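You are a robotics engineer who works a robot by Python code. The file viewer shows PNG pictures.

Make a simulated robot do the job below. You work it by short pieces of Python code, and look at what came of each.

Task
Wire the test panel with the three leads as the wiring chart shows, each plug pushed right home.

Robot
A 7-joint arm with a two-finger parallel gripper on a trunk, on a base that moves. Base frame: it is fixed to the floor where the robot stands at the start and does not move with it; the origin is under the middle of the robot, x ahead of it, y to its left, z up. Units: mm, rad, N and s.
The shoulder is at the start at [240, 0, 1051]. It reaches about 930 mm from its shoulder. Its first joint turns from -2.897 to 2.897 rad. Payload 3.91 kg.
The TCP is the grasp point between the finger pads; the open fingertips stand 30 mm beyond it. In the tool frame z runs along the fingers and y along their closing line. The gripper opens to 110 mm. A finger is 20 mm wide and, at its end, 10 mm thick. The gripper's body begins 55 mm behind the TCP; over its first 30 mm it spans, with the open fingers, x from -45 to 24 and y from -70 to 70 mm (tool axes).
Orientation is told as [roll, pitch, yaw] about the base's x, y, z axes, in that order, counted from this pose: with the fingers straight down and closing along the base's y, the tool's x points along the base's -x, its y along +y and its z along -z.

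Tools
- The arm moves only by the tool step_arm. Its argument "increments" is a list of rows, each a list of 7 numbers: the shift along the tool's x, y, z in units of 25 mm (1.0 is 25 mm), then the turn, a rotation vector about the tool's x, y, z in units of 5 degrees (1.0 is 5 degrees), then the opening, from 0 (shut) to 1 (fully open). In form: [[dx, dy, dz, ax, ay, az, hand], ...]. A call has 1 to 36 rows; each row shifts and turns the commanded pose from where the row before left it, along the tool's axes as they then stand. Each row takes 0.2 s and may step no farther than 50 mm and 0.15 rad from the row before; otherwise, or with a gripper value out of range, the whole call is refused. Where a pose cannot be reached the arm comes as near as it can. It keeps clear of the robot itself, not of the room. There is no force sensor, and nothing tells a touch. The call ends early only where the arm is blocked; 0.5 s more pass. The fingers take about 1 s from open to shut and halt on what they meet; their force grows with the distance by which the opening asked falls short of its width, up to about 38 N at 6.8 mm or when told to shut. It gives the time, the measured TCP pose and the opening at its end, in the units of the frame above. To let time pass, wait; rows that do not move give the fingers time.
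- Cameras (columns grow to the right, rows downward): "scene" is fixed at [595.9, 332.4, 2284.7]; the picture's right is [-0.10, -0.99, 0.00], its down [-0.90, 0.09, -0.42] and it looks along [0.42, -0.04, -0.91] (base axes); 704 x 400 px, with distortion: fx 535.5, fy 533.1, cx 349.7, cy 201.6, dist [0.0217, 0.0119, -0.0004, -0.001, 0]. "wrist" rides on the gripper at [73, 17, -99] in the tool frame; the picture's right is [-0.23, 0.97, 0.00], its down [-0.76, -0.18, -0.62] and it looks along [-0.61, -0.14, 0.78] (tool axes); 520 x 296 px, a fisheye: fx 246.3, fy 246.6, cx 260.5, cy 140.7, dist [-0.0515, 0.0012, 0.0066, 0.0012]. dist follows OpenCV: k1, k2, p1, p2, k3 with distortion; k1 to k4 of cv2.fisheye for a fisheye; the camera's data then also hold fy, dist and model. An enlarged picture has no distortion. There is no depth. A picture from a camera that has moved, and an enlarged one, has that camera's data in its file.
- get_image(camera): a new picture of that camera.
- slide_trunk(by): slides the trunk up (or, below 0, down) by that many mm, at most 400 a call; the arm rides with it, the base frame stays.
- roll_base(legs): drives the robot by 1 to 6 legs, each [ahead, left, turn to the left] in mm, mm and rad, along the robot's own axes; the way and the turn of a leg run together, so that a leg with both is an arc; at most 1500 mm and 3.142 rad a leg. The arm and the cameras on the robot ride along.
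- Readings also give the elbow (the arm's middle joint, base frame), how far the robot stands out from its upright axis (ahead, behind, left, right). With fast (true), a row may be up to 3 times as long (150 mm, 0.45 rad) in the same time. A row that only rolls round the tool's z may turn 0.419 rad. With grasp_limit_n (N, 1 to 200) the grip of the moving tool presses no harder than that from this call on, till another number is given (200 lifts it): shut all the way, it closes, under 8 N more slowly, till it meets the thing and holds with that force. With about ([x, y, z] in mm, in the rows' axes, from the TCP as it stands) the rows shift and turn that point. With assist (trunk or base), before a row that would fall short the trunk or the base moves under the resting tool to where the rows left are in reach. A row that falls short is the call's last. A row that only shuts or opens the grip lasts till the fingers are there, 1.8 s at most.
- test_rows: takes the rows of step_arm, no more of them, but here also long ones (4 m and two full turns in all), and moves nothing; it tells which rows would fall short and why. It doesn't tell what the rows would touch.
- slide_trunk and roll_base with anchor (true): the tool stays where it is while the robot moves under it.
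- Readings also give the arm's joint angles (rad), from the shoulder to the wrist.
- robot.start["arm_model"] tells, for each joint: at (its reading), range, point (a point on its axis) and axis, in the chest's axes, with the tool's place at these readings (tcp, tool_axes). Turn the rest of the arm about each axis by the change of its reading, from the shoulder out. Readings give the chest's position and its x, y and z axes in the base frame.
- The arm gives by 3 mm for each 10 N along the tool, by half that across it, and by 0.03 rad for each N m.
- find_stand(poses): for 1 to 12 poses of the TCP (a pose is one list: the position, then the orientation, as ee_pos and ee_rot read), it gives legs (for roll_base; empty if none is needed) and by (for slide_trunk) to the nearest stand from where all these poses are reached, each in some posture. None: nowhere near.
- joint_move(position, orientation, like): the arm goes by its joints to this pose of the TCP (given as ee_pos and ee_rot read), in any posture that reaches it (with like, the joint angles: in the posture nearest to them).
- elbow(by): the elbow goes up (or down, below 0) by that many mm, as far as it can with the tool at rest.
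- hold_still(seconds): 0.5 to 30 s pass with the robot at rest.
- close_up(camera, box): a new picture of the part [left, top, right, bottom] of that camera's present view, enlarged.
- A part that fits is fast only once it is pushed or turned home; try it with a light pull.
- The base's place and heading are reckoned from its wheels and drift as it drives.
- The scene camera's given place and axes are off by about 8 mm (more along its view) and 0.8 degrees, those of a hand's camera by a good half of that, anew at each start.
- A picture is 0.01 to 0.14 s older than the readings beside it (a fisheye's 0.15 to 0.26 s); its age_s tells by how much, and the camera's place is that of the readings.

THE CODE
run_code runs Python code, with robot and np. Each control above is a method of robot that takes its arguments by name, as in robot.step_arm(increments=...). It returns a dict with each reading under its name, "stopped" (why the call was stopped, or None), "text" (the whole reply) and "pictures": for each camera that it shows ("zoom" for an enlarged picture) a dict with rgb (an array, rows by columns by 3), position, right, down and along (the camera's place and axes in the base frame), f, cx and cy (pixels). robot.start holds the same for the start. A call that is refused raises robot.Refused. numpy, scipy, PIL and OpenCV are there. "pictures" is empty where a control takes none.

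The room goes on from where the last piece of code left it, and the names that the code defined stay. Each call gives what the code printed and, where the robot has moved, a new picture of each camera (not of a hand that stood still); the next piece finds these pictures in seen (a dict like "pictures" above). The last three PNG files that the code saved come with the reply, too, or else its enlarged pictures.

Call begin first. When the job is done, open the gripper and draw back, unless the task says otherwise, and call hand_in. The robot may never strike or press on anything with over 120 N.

Request:
begin()

```text
The code runs in /workdir/runs/start0.
time_s: 0.0
ee_pos: [495.7, 328.8, 1072.6]
ee_rot: [0.0, -0.001, 0.0]
gripper_width: 109.9
joint angles: [-1.887, 1.777, 1.103, 1.906, -1.941, -1.927, -0.138]
elbow: [162.7, 343.3, 1140.9]
trunk travel left (down, up): [-566.0, 116.0]
robot x, y, heading: [0.3, -1.3, -0.001]
stands out: [541.0, 340.0, 415.0, 340.0]
chest position: [139.6, -0.3, 1052.1]
chest axes: [[1.0, 0.0, 0.0], [0.0, 1.0, 0.0], [0.0, 0.0, 1.0]]
at 0 s; pictures: scene, wrist
```

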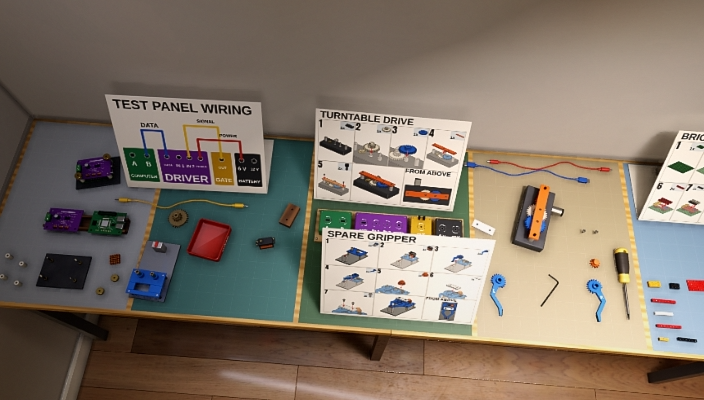

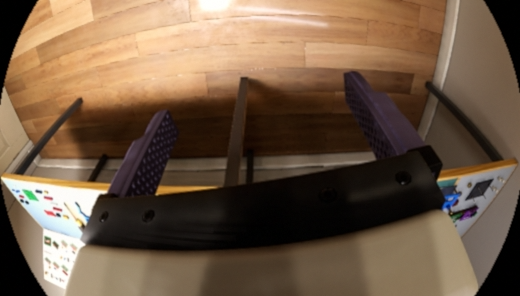

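```python
import json
from PIL import Image
print({k:(v if k not in('pictures',) else None) for k,v in robot.start.items()})
for k,v in robot.start['pictures'].items(): print(k,{a:b for a,b in v.items() if a!='rgb'})
def cu(cam,box,name):
    r=robot.close_up(camera=cam,box=box); p=r['pictures']['zoom']; Image.fromarray(p['rgb']).save(name); print(name,p['rgb'].shape,{a:b for a,b in p.items() if a!='rgb'}); return p
z1=cu('scene',[95,85,275,215],'a.png')
z2=cu('scene',[305,180,505,290],'b.png')
z3=cu('scene',[455,135,635,235],'c.png')
```

```text
{'stopped': None, 'text': 'time_s: 0.0\nee_pos: [495.7, 328.8, 1072.6]\nee_rot: [0.0, -0.001, 0.0]\ngripper_width: 109.9\njoint angles: [-1.887, 1.777, 1.103, 1.906, -1.941, -1.927, -0.138]\nelbow: [162.7, 343.3, 1140.9]\ntrunk travel left (down, up): [-566.0, 116.0]\nrobot x, y, heading: [0.3, -1.3, -0.001]\nstands out: [541.0, 340.0, 415.0, 340.0]\nchest position: [139.6, -0.3, 1052.1]\nchest axes: [[1.0, 0.0, 0.0], [0.0, 1.0, 0.0], [0.0, 0.0, 1.0]]', 'time_s': 0.0, 'ee_pos': [495.7, 328.8, 1072.6], 'ee_rot': [0.0, -0.001, 0.0], 'gripper_width': 109.9, 'joint angles': [-1.887, 1.777, 1.103, 1.906, -1.941, -1.927, -0.138], 'elbow': [162.7, 343.3, 1140.9], 'trunk travel left (down, up)': [-566.0, 116.0], 'robot x, y, heading': [0.3, -1.3, -0.001], 'stands out': [541.0, 340.0, 415.0, 340.0], 'chest position': [139.6, -0.3, 1052.1], 'chest axes': [[1.0, 0.0, 0.0], [0.0, 1.0, 0.0], [0.0, 0.0, 1.0]], 'pictures': None, 'arm_model': {'at': [-1.88635, 1.77675, 1.10322, 1.9066, -1.94028, -1.92719, -0.13753], 'range': [[-2.86234, 2.86234], [-1.15192, 2.16421], [-2.56563, 2.56563], [0.03491, 2.56563], [-2.86234, 2.86234], [-2.00713, 2.00713], [-3.00197, 3.00197]], 'point': [[100.0, 0.0, 100.0], [100.0, 0.0, 0.0], [67.2, 100.5, 22.1], [21.6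, 341.7, 89.2], [128.6, 360.1, 141.4], [355.8, 328.9, 226.9], [355.8, 328.9, 156.9]], 'axis': [[0.0, 0.0, -1.0], [0.9506, 0.3104, 0.0], [-0.3038, 0.9305, 0.2045], [0.3719, 0.3134, -0.8738], [0.9283, -0.1278, 0.3492], [-0.1363, -0.9907, -0.0001], [0.0003, 0.0, -1.0]], 'slides': [False, False, False, False, False, False, False], 'tcp': [355.9, 328.9, 21.9], 'tool_axes': [[-1.0, -0.0008, -0.0003], [-0.0008, 1.0, 0.0], [0.0003, 0.0, -1.0]]}}
scene {'position': array([ 595.9,  332.4, 2284.7]), 'right': array([-0.1027, -0.9947,  0.    ]), 'down': array([-0.903 ,  0.0932, -0.4194]), 'along': array([ 0.4172, -0.0431, -0.9078]), 'f': 535.5, 'cx': 349.7, 'cy': 201.6, 'fy': 533.1, 'dist': array([ 0.0217,  0.0119, -0.0004, -0.001 ,  0.    ]), 'model': 'radial', 'age_s': 0.021}
wrist {'position': array([ 422.3,  345.5, 1172.6]), 'right': array([2.260e-01, 9.741e-01, 8.000e-04]), 'down': array([ 0.7615, -0.1772,  0.6234]), 'along': array([ 0.6075, -0.1403, -0.7819]), 'f': 246.3, 'cx': 260.5, 'cy': 140.7, 'fy': 246.6, 'dist': array([-0.0515,  0.0012,  0.0066,  0.0012]), 'model': 'fisheye', 'age_s': 0.246}
a.png (397, 704, 3) {'position': array([ 595.9,  332.4, 2284.7]), 'right': array([-0.1027, -0.9947,  0.    ]), 'down': array([-0.903 ,  0.0932, -0.4194]), 'along': array([ 0.4172, -0.0431, -0.9078]), 'f': 1629.9, 'cx': 850.3, 'cy': 355.7, 'age_s': 0.021}
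b.png (397, 704, 3) {'position': array([ 595.9,  332.4, 2284.7]), 'right': array([-0.1027, -0.9947,  0.    ]), 'down': array([-0.903 ,  0.0932, -0.4194]), 'along': array([ 0.4172, -0.0431, -0.9078]), 'f': 1886.5, 'cx': 157.4, 'cy': 80.1, 'age_s': 0.021}
c.png (397, 704, 3) {'position': array([ 595.9,  332.4, 2284.7]), 'right': array([-0.1027, -0.9947,  0.    ]), 'down': array([-0.903 ,  0.0932, -0.4194]), 'along': array([ 0.4172, -0.0431, -0.9078]), 'f': 2111.9, 'cx': -415.3, 'cy': 264.1, 'age_s': 0.021}
at 0 s; pictures: a.png, b.png, c.png
```

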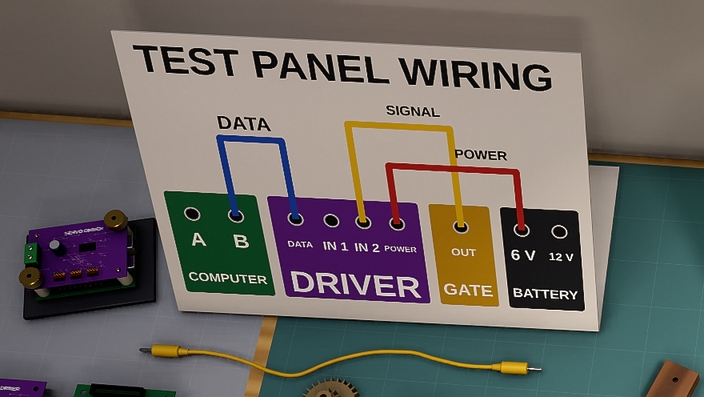

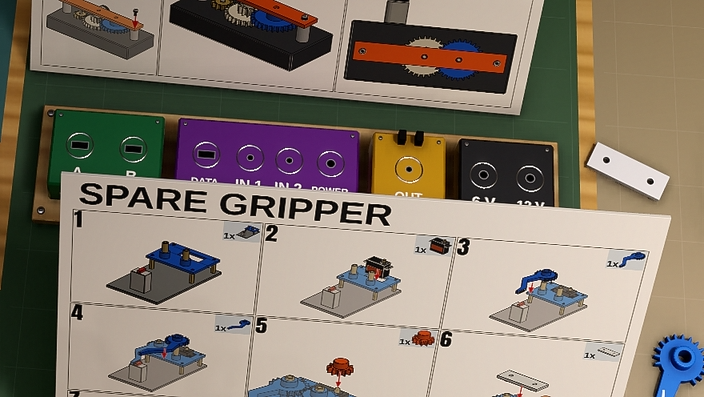

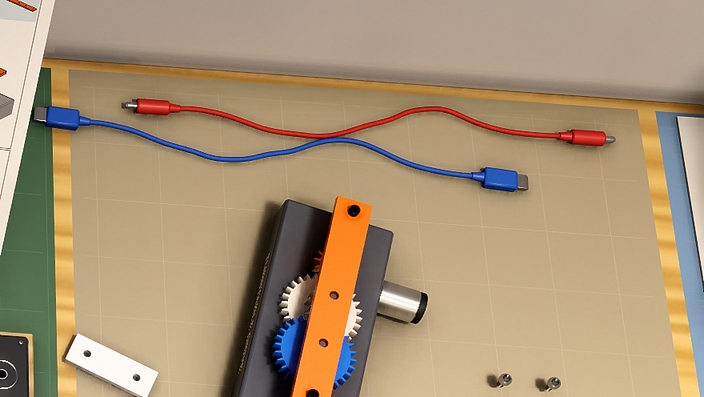

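```python
z1=cu('scene',[310,195,410,250],'a.png')
z2=cu('scene',[385,195,485,250],'b.png')
z3=cu('scene',[455,145,555,200],'c.png')
```

```text
a.png (397, 704, 3) {'position': array([ 595.9,  332.4, 2284.7]), 'right': array([-0.1027, -0.9947,  0.    ]), 'down': array([-0.903 ,  0.0932, -0.4194]), 'along': array([ 0.4172, -0.0431, -0.9078]), 'f': 3768.3, 'cx': 279.4, 'cy': 50.5, 'age_s': 0.021}
b.png (397, 704, 3) {'position': array([ 595.9,  332.4, 2284.7]), 'right': array([-0.1027, -0.9947,  0.    ]), 'down': array([-0.903 ,  0.0932, -0.4194]), 'along': array([ 0.4172, -0.0431, -0.9078]), 'f': 3774.5, 'cx': -249.0, 'cy': 50.2, 'age_s': 0.021}
c.png (397, 704, 3) {'position': array([ 595.9,  332.4, 2284.7]), 'right': array([-0.1027, -0.9947,  0.    ]), 'down': array([-0.903 ,  0.0932, -0.4194]), 'along': array([ 0.4172, -0.0431, -0.9078]), 'f': 3786.9, 'cx': -744.6, 'cy': 404.6, 'age_s': 0.021}
at 0 s; pictures: a.png, b.png, c.png
```

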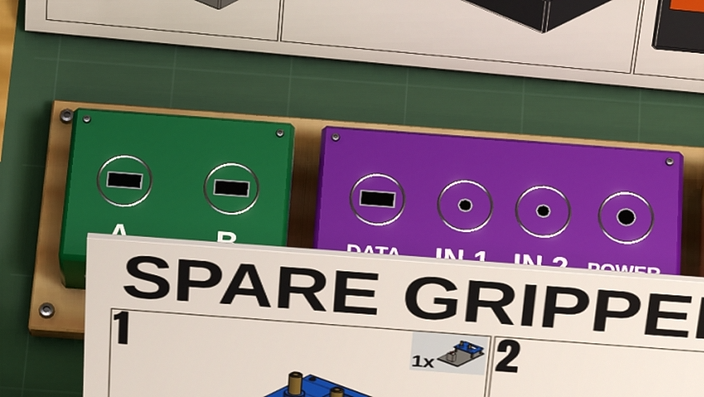

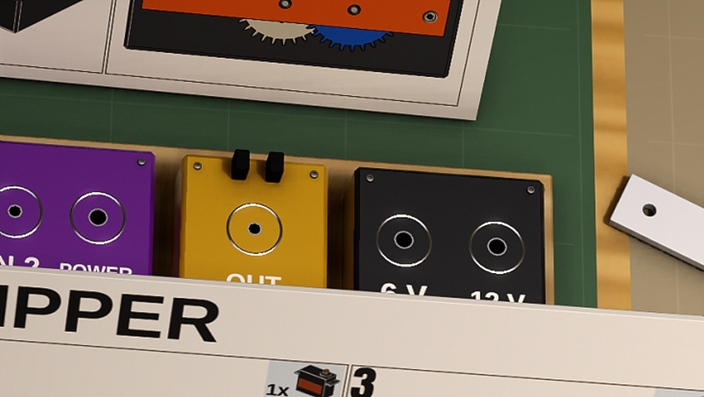

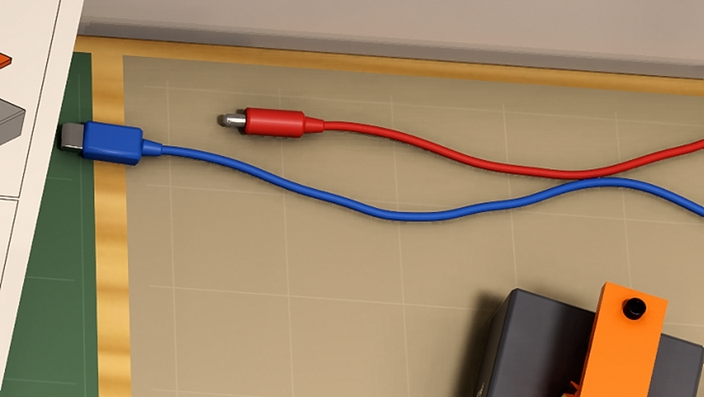

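```python
z4=cu('scene',[535,145,635,200],'a.png')
z5=cu('scene',[110,165,260,245],'b.png')
z6=cu('scene',[260,90,560,350],'c.png')
```

```text
a.png (397, 704, 3) {'position': array([ 595.9,  332.4, 2284.7]), 'right': array([-0.1027, -0.9947,  0.    ]), 'down': array([-0.903 ,  0.0932, -0.4194]), 'along': array([ 0.4172, -0.0431, -0.9078]), 'f': 3815.0, 'cx': -1317.9, 'cy': 405.9, 'age_s': 0.021}
b.png (397, 704, 3) {'position': array([ 595.9,  332.4, 2284.7]), 'right': array([-0.1027, -0.9947,  0.    ]), 'down': array([-0.903 ,  0.0932, -0.4194]), 'along': array([ 0.4172, -0.0431, -0.9078]), 'f': 2535.7, 'cx': 1128.1, 'cy': 182.1, 'age_s': 0.021}
c.png (397, 704, 3) {'position': array([ 595.9,  332.4, 2284.7]), 'right': array([-0.1027, -0.9947,  0.    ]), 'down': array([-0.903 ,  0.0932, -0.4194]), 'along': array([ 0.4172, -0.0431, -0.9078]), 'f': 814.7, 'cx': 260.5, 'cy': 170.2, 'age_s': 0.021}
at 0 s; pictures: a.png, b.png, c.png
```

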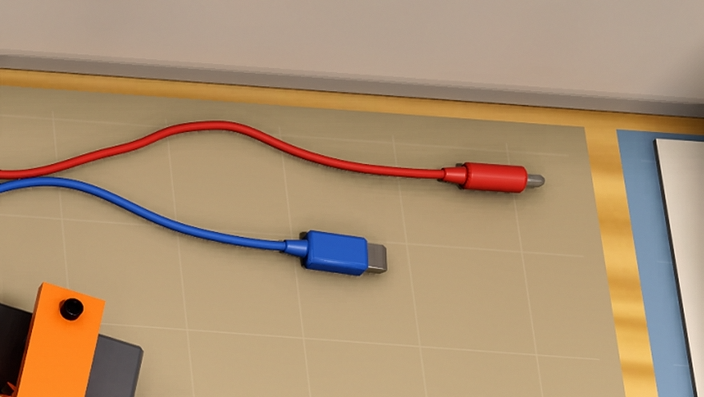

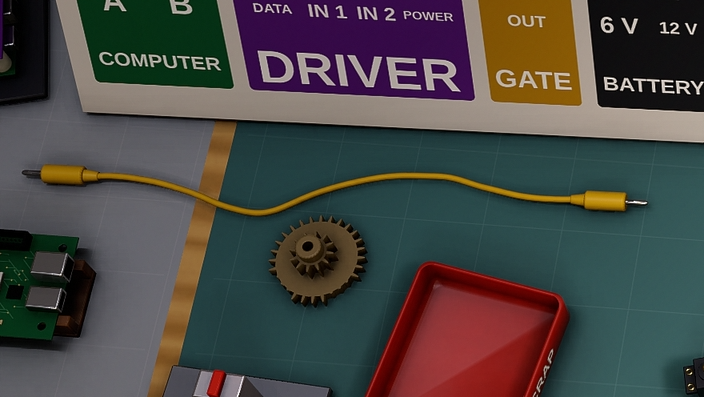

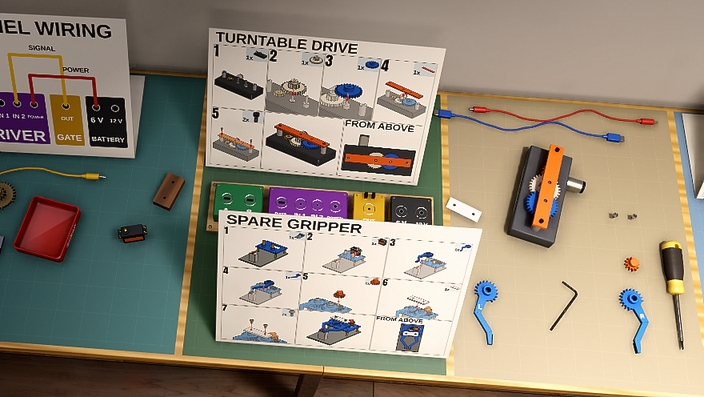

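```python
import cv2, pickle
from scipy.spatial.transform import Rotation as Rot, Slerp
np.set_printoptions(precision=2,suppress=True,linewidth=160)
R0=np.diag([-1.,1,-1])
def rpy2R(r): return Rot.from_euler('xyz',r).as_matrix()@R0
def R2rpy(R): return Rot.from_matrix(R@R0.T).as_euler('xyz')
def ray(p,uv):
    u,v=uv; x=(u-p['cx'])/p['f']; y=(v-p['cy'])/p.get('fy',p['f'])
    m=p.get('model')
    if m=='fisheye':
        k=p['dist']; td=np.hypot(x,y); t=td
        for _ in range(20): t=td/(1+k[0]*t**2+k[1]*t**4+k[2]*t**6+k[3]*t**8)
        d=np.array([x/max(td,1e-9)*np.sin(t),y/max(td,1e-9)*np.sin(t),np.cos(t)])
    else:
        if m=='radial':
            x,y=cv2.undistortPoints(np.array([[[x,y]]],float),np.eye(3),np.array(p['dist']))[0,0]
        d=np.array([x,y,1.])
    d=d[0]*p['right']+d[1]*p['down']+d[2]*p['along']; return d/np.linalg.norm(d)
def proj(p,X):
    d=np.array(X,float)-p['position']; c=np.array([d@p['right'],d@p['down'],d@p['along']])
    m=p.get('model')
    if m=='fisheye':
        k=p['dist']; r=np.hypot(c[0],c[1]); t=np.arctan2(r,c[2]); td=t*(1+k[0]*t**2+k[1]*t**4+k[2]*t**6+k[3]*t**8)
        x,y=c[:2]/max(r,1e-9)*td
    else:
        x,y=c[:2]/c[2]
        if m=='radial':
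            x,y=cv2.projectPoints(np.array([[x,y,1.]]),np.zeros(3),np.zeros(3),np.eye(3),np.array(p['dist']))[0][0,0]
    return np.array([x*p['f']+p['cx'],y*p.get('fy',p['f'])+p['cy']])
def onz(p,uv,z):
    d=ray(p,uv); return p['position']+d*(z-p['position'][2])/d[2]
def tri(obs):
    A=np.zeros((3,3));b=np.zeros(3)
    for p,uv in obs:
        d=ray(p,uv);M=np.eye(3)-np.outer(d,d);A+=M;b+=M@p['position']
    X=np.linalg.solve(A,b)
    return X,[float(np.linalg.norm(np.cross(ray(p,uv),X-p['position']))) for p,uv in obs]
S0=robot.start['pictures']['scene'];W0=robot.start['pictures']['wrist']
for h in (730,760):
  print(h)
  for n,uv in dict(frontL=(130,316),frontM=(380,331),frontR=(640,354),backL=(270,138),backR=(620,161),sg_bl=(321,313),sg_br=(472,324),tt_bl=(314,200),tt_br=(452,212),ch_bl=(128,187),ch_br=(262,193),yl=(123,200),yr=(239,206),bl=(471,165),br=(583,180),rl=(494,163),rr=(606,169)).items(): print(' ',n,onz(S0,uv,h))
print(onz(W0,(260,186),730),onz(W0,(5,176),730),onz(W0,(515,161),730))
```

```text
730
  frontL [1011.08  928.42  730.  ]
  frontM [892.24 214.15 730.  ]
  frontR [ 756.11 -503.12  730.  ]
  backL [1574.67  502.09  730.  ]
  backR [1365.94 -643.24  730.  ]
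  sg_bl [961.65 378.59 730.  ]
  sg_br [885.14 -52.6  730.  ]
  tt_bl [1327.77  371.7   730.  ]
  tt_br [1240.81  -60.12  730.  ]
  ch_bl [1435.42  963.73  730.  ]
  ch_br [1369.84  536.22  730.  ]
  yl [1390.03  976.23  730.  ]
  yr [1331.12  610.45  730.  ]
  bl [1402.17 -153.39  730.  ]
  br [1309.62 -503.14  730.  ]
  rl [1401.74 -230.33  730.  ]
  rr [1341.49 -588.86  730.  ]
760
  frontL [1003.06  916.92  760.  ]
  frontM [886.52 216.43 760.  ]
  frontR [ 753.02 -487.    760.  ]
  backL [1555.78  498.81  760.  ]
  backR [1351.09 -624.41  760.  ]
  sg_bl [954.59 377.7  760.  ]
  sg_br [879.55 -45.17 760.  ]
  tt_bl [1313.65  370.94  760.  ]
  tt_br [1228.37  -52.55  760.  ]
  ch_bl [1419.22  951.54  760.  ]
  ch_br [1354.9   532.28  760.  ]
  yl [1374.71  963.81  760.  ]
  yr [1316.93  605.09  760.  ]
  bl [1386.61 -144.02  760.  ]
  br [1295.84 -487.02  760.  ]
  rl [1386.19 -219.48  760.  ]
  rr [1327.1  -571.09  760.  ]
[920.   228.99 730.  ] [  690.17 -1142.61   730.  ] [1164.38 1428.06  730.  ]
at 0 s; pictures: none, as the robot has not moved
```

```python
ST={}
def upd(r):
    ST.update({k:v for k,v in r.items() if k not in('pictures','text')})
    if r.get('stopped'): print('STOPPED',r['stopped'])
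    return r
def show(): print({k:ST[k] for k in ('time_s','ee_pos','ee_rot','gripper_width','joint angles','elbow','robot x, y, heading','trunk travel left (down, up)','stands out') if k in ST})
r=upd(robot.slide_trunk(by=110)); show()
r=upd(robot.roll_base(legs=[[0,0,-0.176],[380,250,0]])); show()
print(r['text'])
```

```text
{'time_s': 1.9, 'ee_pos': [495.9, 328.7, 1181.1], 'ee_rot': [0.0, -0.001, 0.0], 'gripper_width': 109.9, 'joint angles': [-1.887, 1.78, 1.103, 1.904, -1.943, -1.927, -0.138], 'elbow': [162.5, 344.7, 1251.6], 'robot x, y, heading': [0.3, -1.3, -0.001], 'trunk travel left (down, up)': [-676.0, 6.0], 'stands out': [541.0, 340.0, 415.0, 340.0]}
{'time_s': 5.6, 'ee_pos': [961.6, 429.3, 1182.2], 'ee_rot': [0.001, 0.0, -0.162], 'gripper_width': 109.9, 'joint angles': [-1.887, 1.78, 1.103, 1.904, -1.944, -1.927, -0.138], 'elbow': [633.0, 495.9, 1249.5], 'robot x, y, heading': [418.0, 183.3, -0.163], 'trunk travel left (down, up)': [-675.0, 8.0], 'stands out': [541.0, 340.0, 415.0, 340.0]}
time_s: 5.6
ee_pos: [961.6, 429.3, 1182.2]
ee_rot: [0.001, 0.0, -0.162]
gripper_width: 109.9
joint angles: [-1.887, 1.78, 1.103, 1.904, -1.944, -1.927, -0.138]
elbow: [633.0, 495.9, 1249.5]
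trunk travel left (down, up): [-675.0, 8.0]
robot x, y, heading: [418.0, 183.3, -0.163]
stands out: [541.0, 340.0, 415.0, 340.0]
chest position: [557.8, 161.2, 1160.1]
chest axes: [[0.987, -0.1607, -0.0003], [0.1607, 0.987, -0.0003], [0.0004, 0.0002, 1.0]]
at 6 s; pictures: scene, wrist
```

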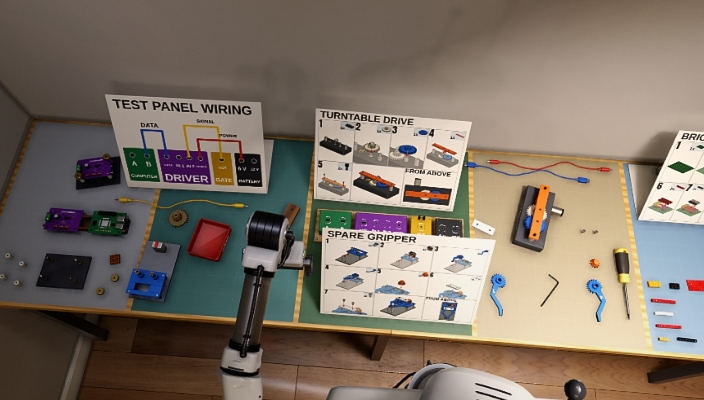

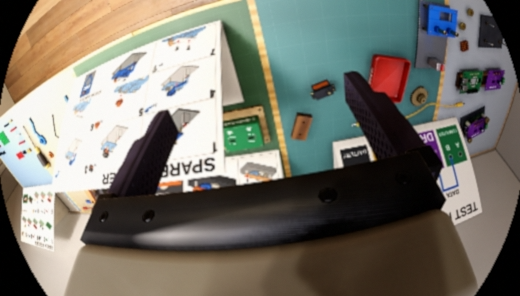

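```python
TH=-0.176
U=np.array([np.cos(TH),np.sin(TH),0]);V=np.array([-np.sin(TH),np.cos(TH),0]);Z=np.array([0,0,1.])
TB=np.c_[U,V,Z]
def W(u,v,z): return TB@np.array([u,v,z],float)
def T(X): return TB.T@np.array(X,float)
def rx(d): return Rot.from_euler('x',d,degrees=True).as_matrix()
def ry(d): return Rot.from_euler('y',d,degrees=True).as_matrix()
def rz(d): return Rot.from_euler('z',d,degrees=True).as_matrix()
def cur(): return np.array(ST['ee_pos'],float),rpy2R(ST['ee_rot'])
HAND=[1.0]
def mkrows(p0,Ra,p1,Rb,hand,step=30,ang=6):
    rv=Rot.from_matrix(Ra.T@Rb).as_rotvec()
    n=max(1,int(np.ceil(np.linalg.norm(p1-p0)/step)),int(np.ceil(np.degrees(np.linalg.norm(rv))/ang)))
    rows=[];Rc=Ra.copy()
    for i in range(n):
        rows.append([*map(float,Rc.T@(p1-p0)/n/25),*map(float,np.degrees(rv)/n/5),float(hand)])
        Rc=Rc@Rot.from_rotvec(rv/n).as_matrix()
    return rows
def run(rows,**kw):
    for i in range(0,len(rows),36):
        r=upd(robot.step_arm(increments=rows[i:i+36],**kw))
        if r.get('stopped'): break
    return r
def goto(p,R=None,hand=None,step=30,ang=6,**kw):
    p0,Ra=cur()
    if R is None: R=Ra
    if hand is not None: HAND[0]=hand
    r=run(mkrows(p0,Ra,np.array(p,float),R,HAND[0],step,ang),**kw)
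    p1,R1=cur(); print('at',T(p1),'err',T(p1-p),'ang',np.degrees(Rot.from_matrix(R1@R.T).as_rotvec()),'w',ST['gripper_width'])
    return r
def test(p,R,p0=None,Ra=None):
    if p0 is None: p0,Ra=cur()
    rows=mkrows(p0,Ra,np.array(p,float),R,HAND[0],150,25)
    print(robot.test_rows(increments=rows)['text'])
print(T(cur()[0]))
Rv=TB@ry(25)@R0
print(Rv[:,2])
r=goto(W(1080,360,1150),Rv); show(); print(r['text']); print(r['pictures'].keys())
```

```text
[ 871.58  591.04 1182.2 ]
[-0.42  0.07 -0.91]
at [1080.66  357.74 1149.1 ] err [ 0.66 -2.26 -0.9 ] ang [0.06 0.03 0.2 ] w 109.9
{'time_s': 8.3, 'ee_pos': [1126.6, 163.0, 1149.1], 'ee_rot': [0.001, 0.437, -0.172], 'gripper_width': 109.9, 'joint angles': [-0.939, 1.965, 1.546, 1.463, -2.197, -2.007, -0.588], 'elbow': [913.6, 354.2, 1297.2], 'robot x, y, heading': [418.3, 183.4, -0.163], 'trunk travel left (down, up)': [-675.0, 8.0], 'stands out': [849.0, 340.0, 340.0, 340.0]}
time_s: 8.3
ee_pos: [1126.6, 163.0, 1149.1]
ee_rot: [0.001, 0.437, -0.172]
gripper_width: 109.9
joint angles: [-0.939, 1.965, 1.546, 1.463, -2.197, -2.007, -0.588]
elbow: [913.6, 354.2, 1297.2]
joints allow a turn about the tool's z of: [3.491, -2.443]
trunk travel left (down, up): [-675.0, 8.0]
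robot x, y, heading: [418.3, 183.4, -0.163]
stands out: [849.0, 340.0, 340.0, 340.0]
chest position: [556.6, 162.2, 1158.5]
chest axes: [[0.987, -0.1607, 0.0002], [0.1607, 0.987, -0.0001], [-0.0002, 0.0001, 1.0]]
dict_keys([])
at 8 s; pictures: scene, wrist
```

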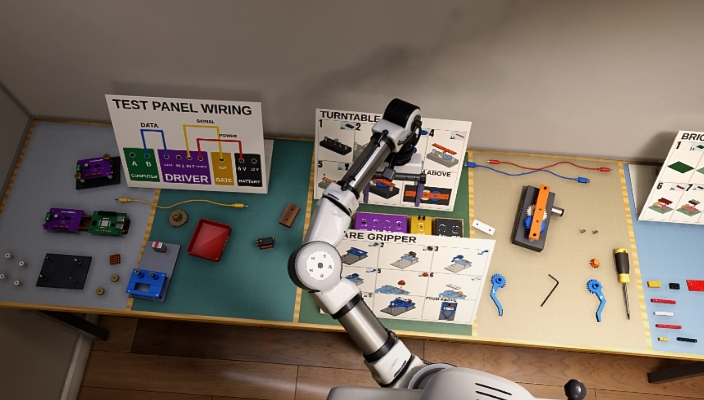

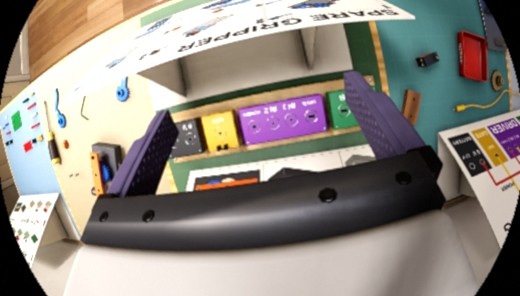

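```python
PICS={}
def snap(name,box=None,cam='wrist',save=True,scale=1):
    r=robot.close_up(camera=cam,box=box) if box is not None else robot.get_image(camera=cam)
    p=dict(r['pictures']['zoom' if box is not None else cam]); 
    p['ee']=cur(); p['q']=list(ST['joint angles']); p['cam']=cam; p['w']=ST['gripper_width']
    PICS[name]=p
    if save:
        im=Image.fromarray(p['rgb'])
        if scale!=1: im=im.resize((int(im.width*scale),int(im.height*scale)),Image.LANCZOS)
        im.save(name+'.png')
    return p
p=snap('v1',[160,50,380,180]); print(p['rgb'].shape,{a:b for a,b in p.items() if a!='rgb'})
p=snap('v1w',None,scale=2); print({a:b for a,b in p.items() if a!='rgb'})
r=robot.get_image(camera='wrist'); print(r.keys()); print(r['text'])
```

```text
(520, 520, 3) {'position': array([1104.4,  183.8, 1269.5]), 'right': array([ 0.37,  0.92, -0.09]), 'down': array([ 0.91, -0.34,  0.24]), 'along': array([ 0.19, -0.18, -0.97]), 'f': 503.1, 'cx': 233.2, 'cy': 323.6, 'age_s': 0.23, 'ee': (array([1126.6,  163. , 1149.1]), array([[-0.89,  0.17, -0.42],
       [ 0.16,  0.99,  0.07],
       [ 0.42,  0.  , -0.91]])), 'q': [-0.939, 1.965, 1.546, 1.463, -2.197, -2.007, -0.588], 'cam': 'wrist', 'w': 109.9}
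{'position': array([1104.4,  183.8, 1269.5]), 'right': array([ 0.37,  0.92, -0.09]), 'down': array([ 0.91, -0.34,  0.24]), 'along': array([ 0.19, -0.18, -0.97]), 'f': 246.3, 'cx': 260.5, 'cy': 140.7, 'fy': 246.6, 'dist': array([-0.05,  0.  ,  0.01,  0.  ]), 'model': 'fisheye', 'age_s': 0.23, 'ee': (array([1126.6,  163. , 1149.1]), array([[-0.89,  0.17, -0.42],
       [ 0.16,  0.99,  0.07],
       [ 0.42,  0.  , -0.91]])), 'q': [-0.939, 1.965, 1.546, 1.463, -2.197, -2.007, -0.588], 'cam': 'wrist', 'w': 109.9}
dict_keys(['stopped', 'text', 'taken', 'pictures'])
taken
at 8 s; pictures: v1.png, v1w.png
```

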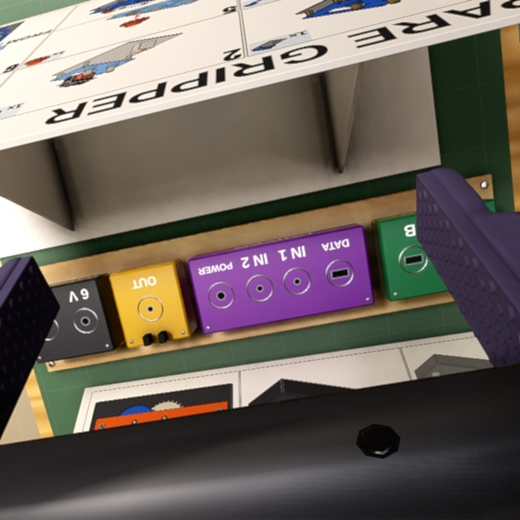

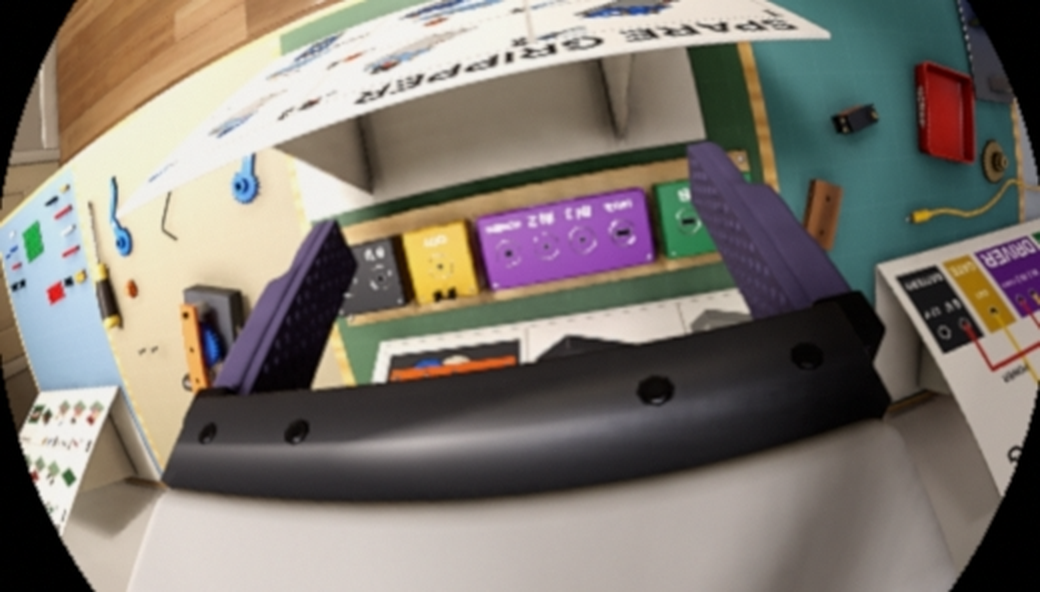

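```python
za=dict(position=S0['position'],right=S0['right'],down=S0['down'],along=S0['along'],f=3768.3,cx=279.4,cy=50.5)
zb=dict(za,f=3774.5,cx=-249.0,cy=50.2)
sc=dict(A=(za,(124,180)),B=(za,(231,188)),DATA=(za,(377,199)),IN1=(za,(465,205)),IN2=(za,(543,211)),POW=(za,(626,217)),OUT=(zb,(254.5,229)),V6=(zb,(403.5,240)))
w1=dict(B=(413.5,259),DATA=(340,273.5),IN1=(297,281.5),IN2=(260,288.5),POW=(221,295.5),OUT=(150,309),V6=(85.5,321))
for k in w1:
    X,e=tri([sc[k],(PICS['v1'],w1[k])]); print(k,T(X),np.round(e,1))
for n,a,b in [('sg_tl',(322,228),(414.5,18.5)),('sg_tr',(496,240),(61,106)),('tt_br',(452,212),(190,170)),('yr',(247,206),(454,109))]:
    X,e=tri([(S0,a),(PICS['v1w'],b)]); print(n,T(X),np.round(e,1))
AM=robot.start['arm_model']
def fk(q,chest=None):
    M=np.eye(4);pts=[]
    for i in range(7):
        a=np.array(AM['axis'][i]);a/=np.linalg.norm(a);p=np.array(AM['point'][i])
        pts.append((M@np.r_[p,1])[:3])
        Ri=Rot.from_rotvec(a*(q[i]-AM['at'][i])).as_matrix();Mi=np.eye(4);Mi[:3,:3]=Ri;Mi[:3,3]=p-Ri@p
        M=M@Mi
    tcp=(M@np.r_[AM['tcp'],1])[:3];R=M[:3,:3]@np.array(AM['tool_axes']).T
    if chest is None: chest=(np.array(ST['chest position']),np.array(ST['chest axes']).T)
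    c,C=chest
    return c+C@tcp,C@R,[c+C@p for p in pts]
a,b,c=fk(ST['joint angles']);print(a,cur()[0],b-cur()[1],[T(x) for x in c])
```

```text
B [1138.87  488.95  801.22] [10.8 10.8]
DATA [1133.91  423.68  818.87] [12. 12.]
IN1 [1126.82  386.17  843.61] [12.4 12.4]
IN2 [1120.42  355.4   865.62] [11.9 11.9]
POW [1114.59  324.53  885.34] [11. 11.]
OUT [1111.01  266.76  896.96] [8.9 8.9]
V6 [1111.67  209.7   893.63] [7. 7.]
sg_tl [1014.5   530.55 1046.66] [8.8 8.8]
sg_tr [1011.82  112.45 1071.12] [0.7 0.7]
tt_br [1170.51  181.76  876.51] [4.6 4.6]
yr [1182.89  797.31  768.12] [5.8 5.8]
[1125.99  162.39 1148.35] [1126.6  163.  1149.1] [[-0.  0.  0.]
 [ 0. -0.  0.]
 [-0. -0. -0.]] [array([ 619.57,  258.62, 1258.52]), array([ 619.59,  258.61, 1158.52]), array([ 677.3 ,  339.92, 1200.02]), array([ 840.53,  509.  , 1297.62]), array([ 955.52,  479.75, 1318.45]), array([1166.66,  356.98, 1334.2 ]), array([1137.1 ,  357.01, 1270.76])]
at 8 s; pictures: none, as the robot has not moved
```

```python
Rv=TB@rz(90)@R0
test(W(1150,200,1110),Rv)
r=goto(W(1150,200,1110),Rv); show()
p=snap('v2',[160,0,360,200]); p=snap('v2w',None,scale=2)
```

```text
every row is in reach
at [1149.92  202.98 1112.6 ] err [-0.08  2.98  2.6 ] ang [ 0.03 -0.18 -0.33] w 109.9
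{'time_s': 12.1, 'ee_pos': [1167.7, -1.5, 1112.6], 'ee_rot': [-0.003, -0.001, 1.389], 'gripper_width': 109.9, 'joint angles': [-0.719, 1.958, 1.543, 1.588, -1.958, -1.588, -2.429], 'elbow': [958.5, 289.9, 1296.6], 'robot x, y, heading': [418.4, 183.4, -0.163], 'trunk travel left (down, up)': [-675.0, 8.0], 'stands out': [839.0, 340.0, 340.0, 340.0]}
at 12 s; pictures: scene, wrist, v2.png, v2w.png
```

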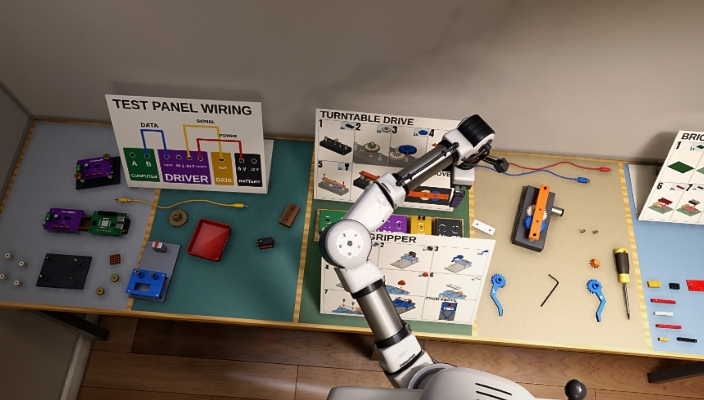

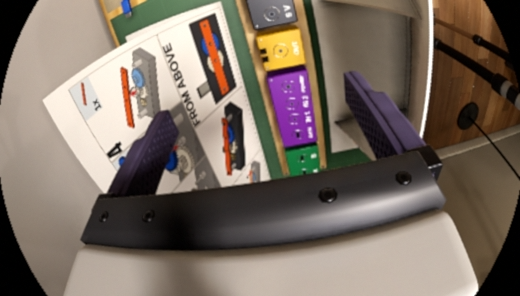

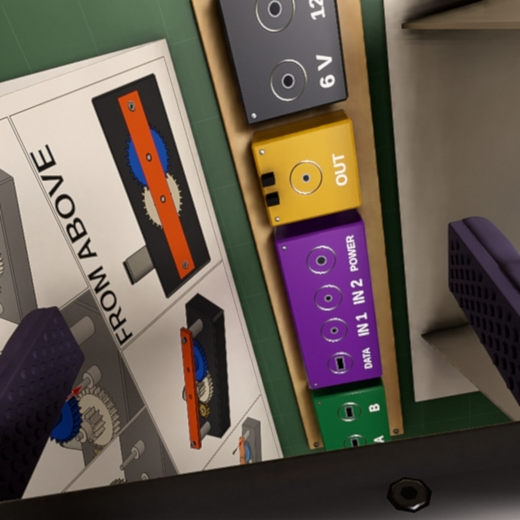

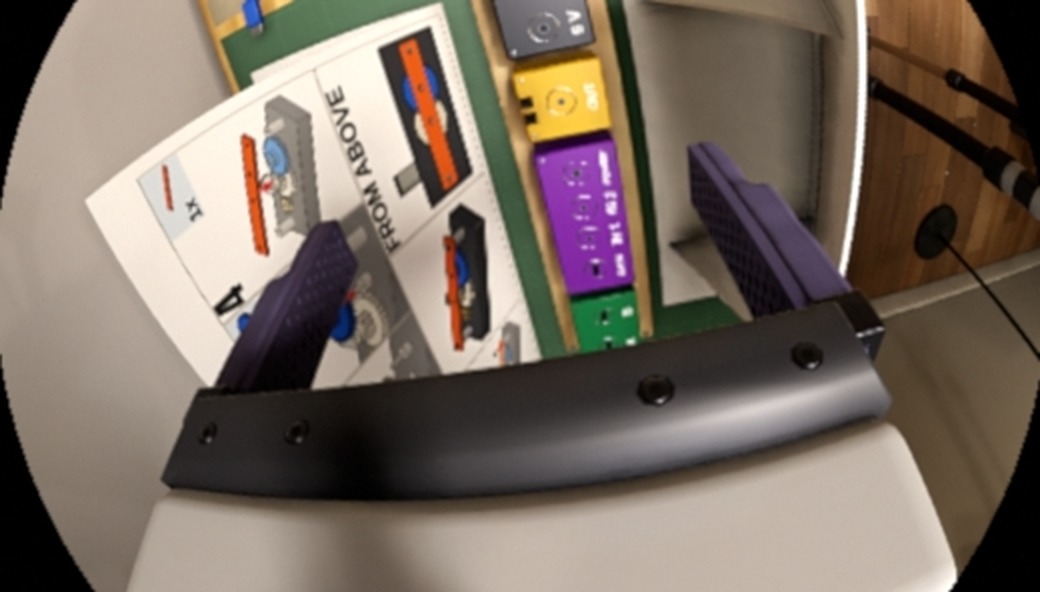

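```python
r=goto(W(1130,400,1120),TB@rz(0)@R0); 
p=snap('v3',[160,0,360,200])
r=goto(W(1150,560,1120),TB@rz(-90)@R0); show()
p=snap('v4',[160,0,360,200]); p=snap('v4w',None,scale=2)
```

```text
at [1130.41  399.5  1120.2 ] err [ 0.41 -0.5   0.2 ] ang [-0.22  0.1   0.06] w 109.9
at [1147.65  559.59 1121.4 ] err [-2.35 -0.41  1.4 ] ang [-0.13  0.26 -0.13] w 109.9
{'time_s': 19.0, 'ee_pos': [1227.9, 350.0, 1121.4], 'ee_rot': [-0.004, -0.003, -1.749], 'gripper_width': 109.9, 'joint angles': [-1.124, 1.754, 1.365, 1.222, -1.679, -1.829, 1.456], 'elbow': [886.7, 418.1, 1231.4], 'robot x, y, heading': [418.3, 183.4, -0.163], 'trunk travel left (down, up)': [-675.0, 8.0], 'stands out': [842.0, 340.0, 393.0, 340.0]}
at 19 s; pictures: scene, wrist, v3.png, v4.png, v4w.png
```

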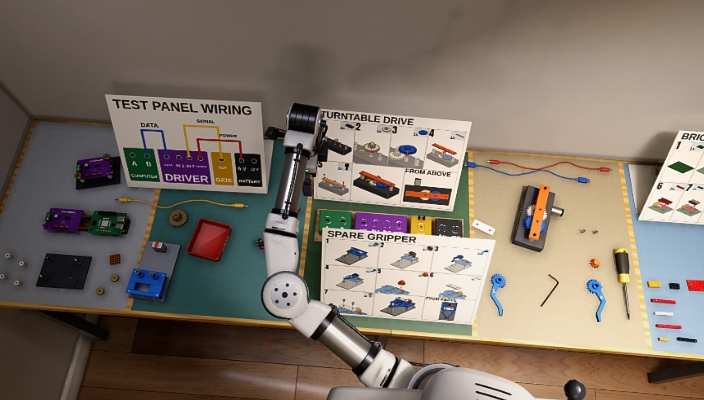

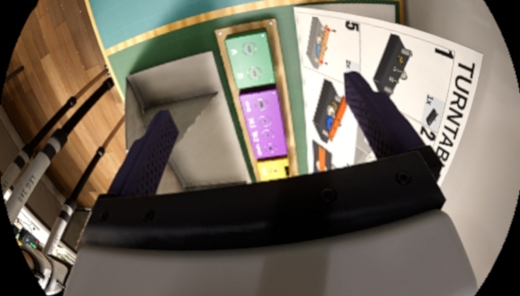

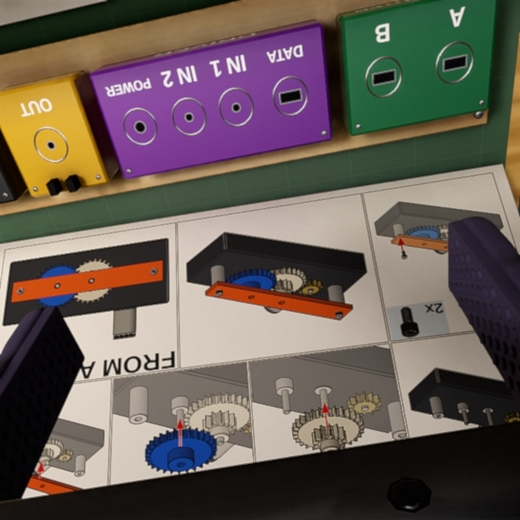

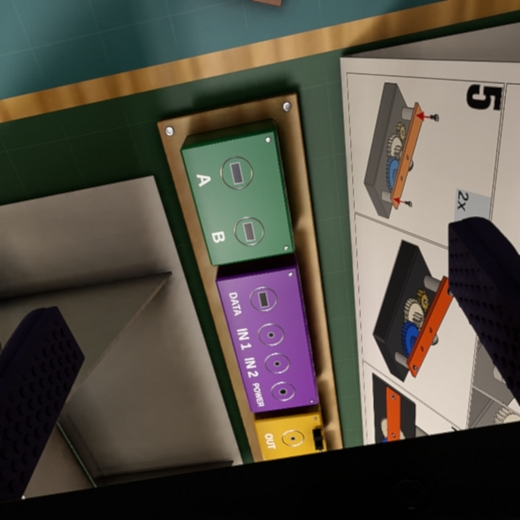

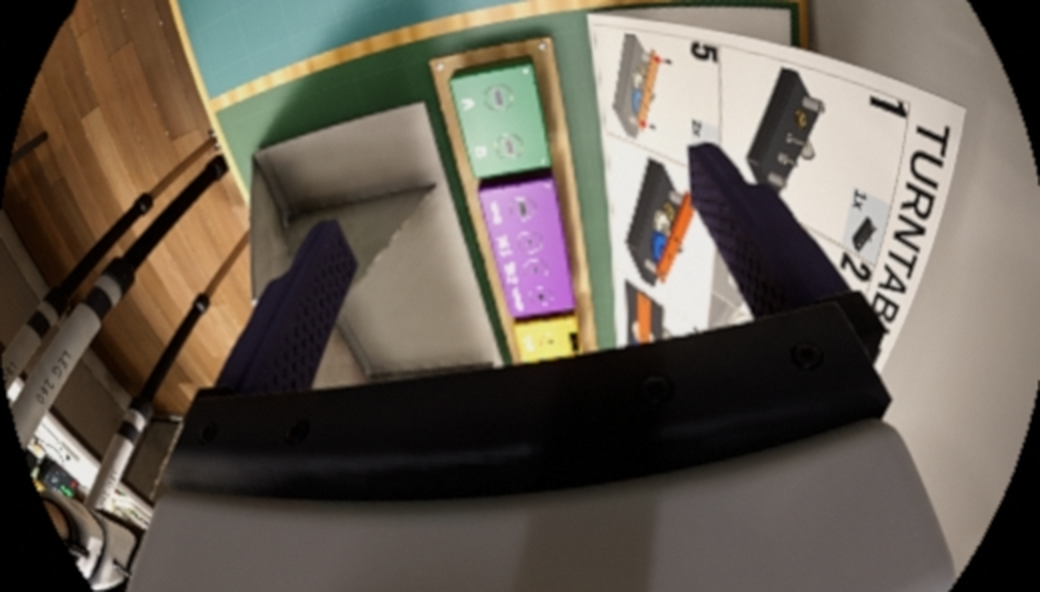

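```python
OBS={'v1':dict(w1),
'v2':dict(V12=(274.5,9),V6=(288,80.5),OUT=(306,178),POW=(320.5,260.5),IN2=(328,298),IN1=(334,330),DATA=(340.5,363.5),B=(349.5,411.5)),
'v3':dict(OUT=(51,145.5),POW=(140,127),IN2=(189,117.5),IN1=(236,107.5),DATA=(290.5,96.5),B=(384.5,77.5),A=(455.5,63.5)),
'v4':dict(A=(237,173.5),B=(249,231.5),DATA=(263,299.5),IN1=(271,335),IN2=(277,364),POW=(283,392),OUT=(293.5,438.5))}
SK={}
for k in ['A','B','DATA','IN1','IN2','POW','OUT','V6']:
    o=[(PICS[n],OBS[n][k]) for n in OBS if k in OBS[n]]
    X,e=tri(o);SK[k]=X; print(k,T(X),np.round(e,1), 'scene',T(onz(*sc[k],X[2])))
for n,o in dict(tt_bl=[(PICS['v4'],(341,58)),(PICS['v3'],(503,165))],tt_br=[(PICS['v1'],(85,388)),(PICS['v2'],(164.5,40))],
  tt_tl=[(PICS['v4w'],(483,54)),(S0,(316,108))],tt_tr=[(PICS['v2w'],(43,100.5)),(S0,(472,121.5))],
  sg_tl=[(PICS['v1w'],(414.5,18.5)),(S0,(322,228))],sg_tr=[(PICS['v1w'],(61,106)),(S0,(496,240))],
  scr=[(PICS['v4'],(287,106)),(PICS['v3'],(479,114.5))],scr2=[(PICS['v4'],(169.5,131)),(PICS['v1'],(484.5,184))]).items():
    X,e=tri(o);print(n,T(X),np.round(e,1))
```

```text
A [1124.63  523.19  849.11] [5.2 5.2] scene [1126.53  539.73  849.11]
B [1124.47  476.53  844.81] [6.4 3.5 3.5 8.1] scene [1127.98  495.56  844.81]
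DATA [1123.09  416.15  845.72] [6.7 5.1 2.1 9.6] scene [1127.1   434.98  845.72]
IN1 [1122.4   379.75  845.53] [ 6.6  6.   1.8 10.1] scene [1127.16  398.58  845.53]
IN2 [1121.69  347.71  846.23] [ 6.6  6.9  1.8 10.8] scene [1126.55  366.37  846.23]
POW [1120.88  313.61  846.48] [ 6.8  8.2  2.3 11.4] scene [1126.27  332.16  846.48]
OUT [1119.49  249.68  847.24] [ 7.5  9.3  3.4 12.1] scene [1125.31  268.02  847.24]
V6 [1126.3   186.99  853.7 ] [2.8 2.8] scene [1122.23  208.03  853.7 ]
tt_bl [1209.47  569.94  809.4 ] [5.3 5.3]
tt_br [1198.23  151.67  819.08] [3.2 3.2]
tt_tl [1343.84  576.61 1083.63] [9.2 9.2]
tt_tr [1364.77  153.7  1051.93] [5.5 5.5]
sg_tl [1014.5   530.55 1046.66] [8.8 8.8]
sg_tr [1011.82  112.45 1071.12] [0.7 0.7]
scr [1167.64  549.93  813.27] [5.5 5.5]
scr2 [1075.66  550.69  794.84] [4.8 4.8]
at 19 s; pictures: none, as the robot has not moved
```

```python
from scipy.optimize import least_squares
HE=np.zeros(6)
def cal(p,he=None):
    if p.get('cam')!='wrist': return p
    he=HE if he is None else he
    C=np.c_[p['right'],p['down'],p['along']]
    q=dict(p); C2=C@Rot.from_rotvec(np.radians(he[:3])).as_matrix()
    q['right'],q['down'],q['along']=C2.T; q['position']=p['position']+C@he[3:6]; return q
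def bundle(OBS,prior=(0.6,5),verbose=True):
    keys=sorted({k for n in OBS for k in OBS[n] if sum(k in OBS[m] for m in OBS)>1})
    X0=[tri([(cal(PICS[n]),OBS[n][k]) for n in OBS if k in OBS[n]])[0] for k in keys]
    def res(x):
        out=[]
        for n in OBS:
            p=cal(PICS[n],x[:6])
            for k,uv in OBS[n].items():
                if k in keys:
                    i=keys.index(k); out+=list((proj(p,x[6+3*i:9+3*i])-uv)*500/p['f'])
        return np.r_[out,x[:3]/prior[0]*.7,x[3:6]/prior[1]*.7]
    s=least_squares(res,np.r_[HE,np.ravel(X0)])
    cov=np.linalg.inv(s.jac.T@s.jac)*np.mean(s.fun**2)
    if verbose:
        print('he',s.x[:6],'sd',np.sqrt(np.diag(cov))[:6],'rms',np.sqrt(np.mean(s.fun[:-6]**2)))
        for i,k in enumerate(keys): print(k,T(s.x[6+3*i:9+3*i]))
    return s.x[:6],{k:s.x[6+3*i:9+3*i] for i,k in enumerate(keys)},s
OBS['v4'].update(tt_bl=(341,58),scr=(287,106),scr2=(169.5,131));OBS['v3'].update(tt_bl=(503,165),scr=(479,114.5));OBS['v1'].update(tt_br=(85,388),scr2=(484.5,184));OBS['v2'].update(tt_br=(164.5,40))
he,PT,s=bundle(OBS); print(s.fun)
```

```text
he [ 0.53  1.5  -1.45 -3.62 -1.17 -0.06] sd [0.35 0.42 0.29 3.38 2.81 1.28] rms 1.415746607018267
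A [1122.49  525.91  837.08]
B [1120.27  480.67  835.22]
DATA [1120.46  419.06  835.5 ]
IN1 [1120.81  381.94  834.83]
IN2 [1121.13  349.21  835.03]
OUT [1122.36  248.69  834.13]
POW [1121.44  314.32  834.59]
V6 [1127.33  186.25  830.74]
scr [1165.7   555.28  800.05]
scr2 [1071.88  555.89  796.1 ]
tt_bl [1207.89  577.46  796.48]
tt_br [1205.24  151.37  789.77]
[ 0.19  1.95  0.14 -0.29 -0.08 -0.97 -0.41 -1.48 -0.47 -1.85 -0.91 -2.79  0.17  0.32  0.75  1.62 -0.83  3.46  0.23 -0.11  3.64 -0.77  2.   -0.12  0.21  0.5
 -0.97  0.66 -2.39  0.93 -4.51  1.61  1.05 -0.56  1.2   3.86  0.16  1.95 -0.28  0.55 -0.5  -0.21 -0.61 -1.4  -1.   -3.15  0.13 -0.41  0.09 -0.3   0.18 -0.57
  0.58  0.13 -1.23  0.35  0.07  0.27  0.35 -0.15  1.02 -0.49  1.5  -0.84  2.14 -1.05  0.3   0.09  0.67  0.18 -3.27 -0.31  0.61  1.76 -1.7  -0.51 -0.16 -0.01]
at 19 s; pictures: none, as the robot has not moved
```

```python
for h in (np.zeros(6),he):
  for n in OBS:
    p=cal(PICS[n],h); a=T(onz(p,OBS[n]['B'],835)); b=T(onz(p,OBS[n]['OUT'],835))
    print(n,a,b,np.linalg.norm(a-b).round(1),np.degrees(np.arctan2(a[0]-b[0],a[1]-b[1])).round(2), p['f'],p['cx'],p['cy'])
for n in OBS:
    p=PICS[n];P,R=p['ee'];np.set_printoptions(precision=4);print(R.T@(p['position']-P),R.T@p['right'],R.T@p['along'],p['q'])
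    print('  proj check',proj(p,p['position']+ray(PICS['v4w'] if n=='v4' else PICS['v2w'] if n=='v2' else PICS['v1w'],(160,0))) if n in('v4','v2') else '')
np.set_printoptions(precision=2)
```

```text
v1 [1126.77  472.27  835.  ] [1126.86  240.13  835.  ] 232.1 -0.02 503.1 233.2 323.6
v2 [1127.51  488.02  835.  ] [1128.68  253.95  835.  ] 234.1 -0.29 513.0 261.2 375.1
v3 [1129.64  479.61  835.  ] [1118.78  246.8   835.  ] 233.1 2.67 513.0 261.2 375.1
v4 [1116.16  476.53  835.  ] [1106.08  241.22  835.  ] 235.5 2.45 513.0 261.2 375.1
v1 [1118.66  480.72  835.  ] [1124.9   249.18  835.  ] 231.6 -1.54 503.1 233.2 323.6
v2 [1115.58  479.66  835.  ] [1125.09  248.47  835.  ] 231.4 -2.36 513.0 261.2 375.1
v3 [1122.26  481.28  835.  ] [1119.57  249.35  835.  ] 231.9 0.66 513.0 261.2 375.1
v4 [1121.31  480.66  835.  ] [1119.97  248.41  835.  ] 232.3 0.33 513.0 261.2 375.1
[ 73.9985  16.7918 -98.3051] [-0.2282  0.9736 -0.0013] [-0.6069 -0.1412  0.7821] [-0.939, 1.965, 1.546, 1.463, -2.197, -2.007, -0.588]
  proj check 
[ 72.4217  18.0959 -98.6272] [-0.2273  0.9738  0.0001] [-0.6068 -0.1417  0.7821] [-0.719, 1.958, 1.543, 1.588, -1.958, -1.588, -2.429]
  proj check [-0.4156  9.3654]
[ 74.5884  15.9863 -98.6902] [-0.2277  0.9737  0.0005] [-0.6077 -0.1425  0.7812] [-1.075, 1.782, 1.356, 1.595, -1.796, -1.773, -0.552]
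  proj check 
[ 73.9037  16.1109 -99.3874] [-0.2271  0.9739  0.0001] [-0.6059 -0.1412  0.7829] [-1.124, 1.754, 1.365, 1.222, -1.679, -1.829, 1.456]
  proj check [-0.3744  9.3274]
at 19 s; pictures: none, as the robot has not moved
```

```python
def darkc(p,uv,r=7):
    g=p['rgb'].astype(float).mean(2);u,v=uv
    return uv
def shift(pa,pb,pts,r=22):
    a=cv2.cvtColor(pa['rgb'],cv2.COLOR_RGB2GRAY);b=cv2.cvtColor(pb['rgb'],cv2.COLOR_RGB2GRAY)
    P=np.array(pts,np.float32).reshape(-1,1,2)
    Q,st,_=cv2.calcOpticalFlowPyrLK(a,b,P,None,winSize=(2*r+1,2*r+1),maxLevel=3)
    return Q.reshape(-1,2)
def rowang(n):
    q=shift(PICS['v4'],PICS[n],[OBS['v4']['A'],OBS['v4']['POW']])
    a=T(onz(PICS[n],q[0],835));b=T(onz(PICS[n],q[1],835))
    print(n,q.ravel(),a,b,np.degrees(np.arctan2(a[0]-b[0],a[1]-b[1])).round(2),ST['ee_pos'],ST['ee_rot'],ST['joint angles'])
rowang('v4')
upd(robot.hold_still(seconds=1.0)); snap('t1',[160,0,360,200],save=False); rowang('t1')
run([[0,0,0,0,0,1,1],[0,0,0,0,0,1,1]]); run([[0,0,0,0,0,-1,1],[0,0,0,0,0,-1,1]]); snap('t2',[160,0,360,200],save=False); rowang('t2')
upd(robot.hold_still(seconds=1.0)); snap('t3',[160,0,360,200],save=False); rowang('t3')
run([[0,0,0,0,0,-1,1],[0,0,0,0,0,-1,1]]); run([[0,0,0,0,0,1,1],[0,0,0,0,0,1,1]]); snap('t4',[160,0,360,200],save=False); rowang('t4')
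upd(robot.hold_still(seconds=1.0)); snap('t5',[160,0,360,200],save=False); rowang('t5')
```

```text
v4 [237.  173.5 283.  392. ] [1118.43  521.66  835.  ] [1108.44  307.78  835.  ] 2.67 [1227.9, 350.0, 1121.4] [-0.004, -0.003, -1.749] [-1.124, 1.754, 1.365, 1.222, -1.679, -1.829, 1.456]
t1 [239.23 180.16 292.17 394.33] [1118.73  516.33  835.  ] [1117.52  303.02  835.  ] 0.32 [1227.7, 350.2, 1121.5] [-0.004, -0.001, -1.747] [-1.126, 1.754, 1.365, 1.223, -1.679, -1.829, 1.452]
t2 [238.43 181.3  292.97 394.51] [1118.34  517.11  835.  ] [1119.42  304.43  835.  ] -0.29 [1228.1, 350.9, 1120.7] [-0.004, -0.002, -1.741] [-1.126, 1.742, 1.36, 1.225, -1.665, -1.829, 1.45]
t3 [238.17 181.12 291.13 394.74] [1118.29  517.11  835.  ] [1117.41  304.23  835.  ] 0.24 [1228.4, 350.6, 1121.1] [-0.003, -0.002, -1.743] [-1.124, 1.742, 1.36, 1.223, -1.665, -1.829, 1.452]
t4 [237.24 180.82 290.67 395.27] [1119.19  516.26  835.  ] [1116.77  303.2   835.  ] 0.65 [1229.0, 349.6, 1119.4] [-0.002, 0.001, -1.75] [-1.126, 1.745, 1.363, 1.229, -1.669, -1.826, 1.456]
t5 [237.91 181.34 292.13 395.51] [1119.8   515.88  835.  ] [1118.67  302.77  835.  ] 0.3 [1229.0, 349.6, 1119.3] [-0.002, 0.001, -1.748] [-1.126, 1.745, 1.363, 1.229, -1.669, -1.824, 1.454]
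at 25 s; pictures: scene, wrist, 036_zoom.png, 039_zoom.png, 041_zoom.png
```

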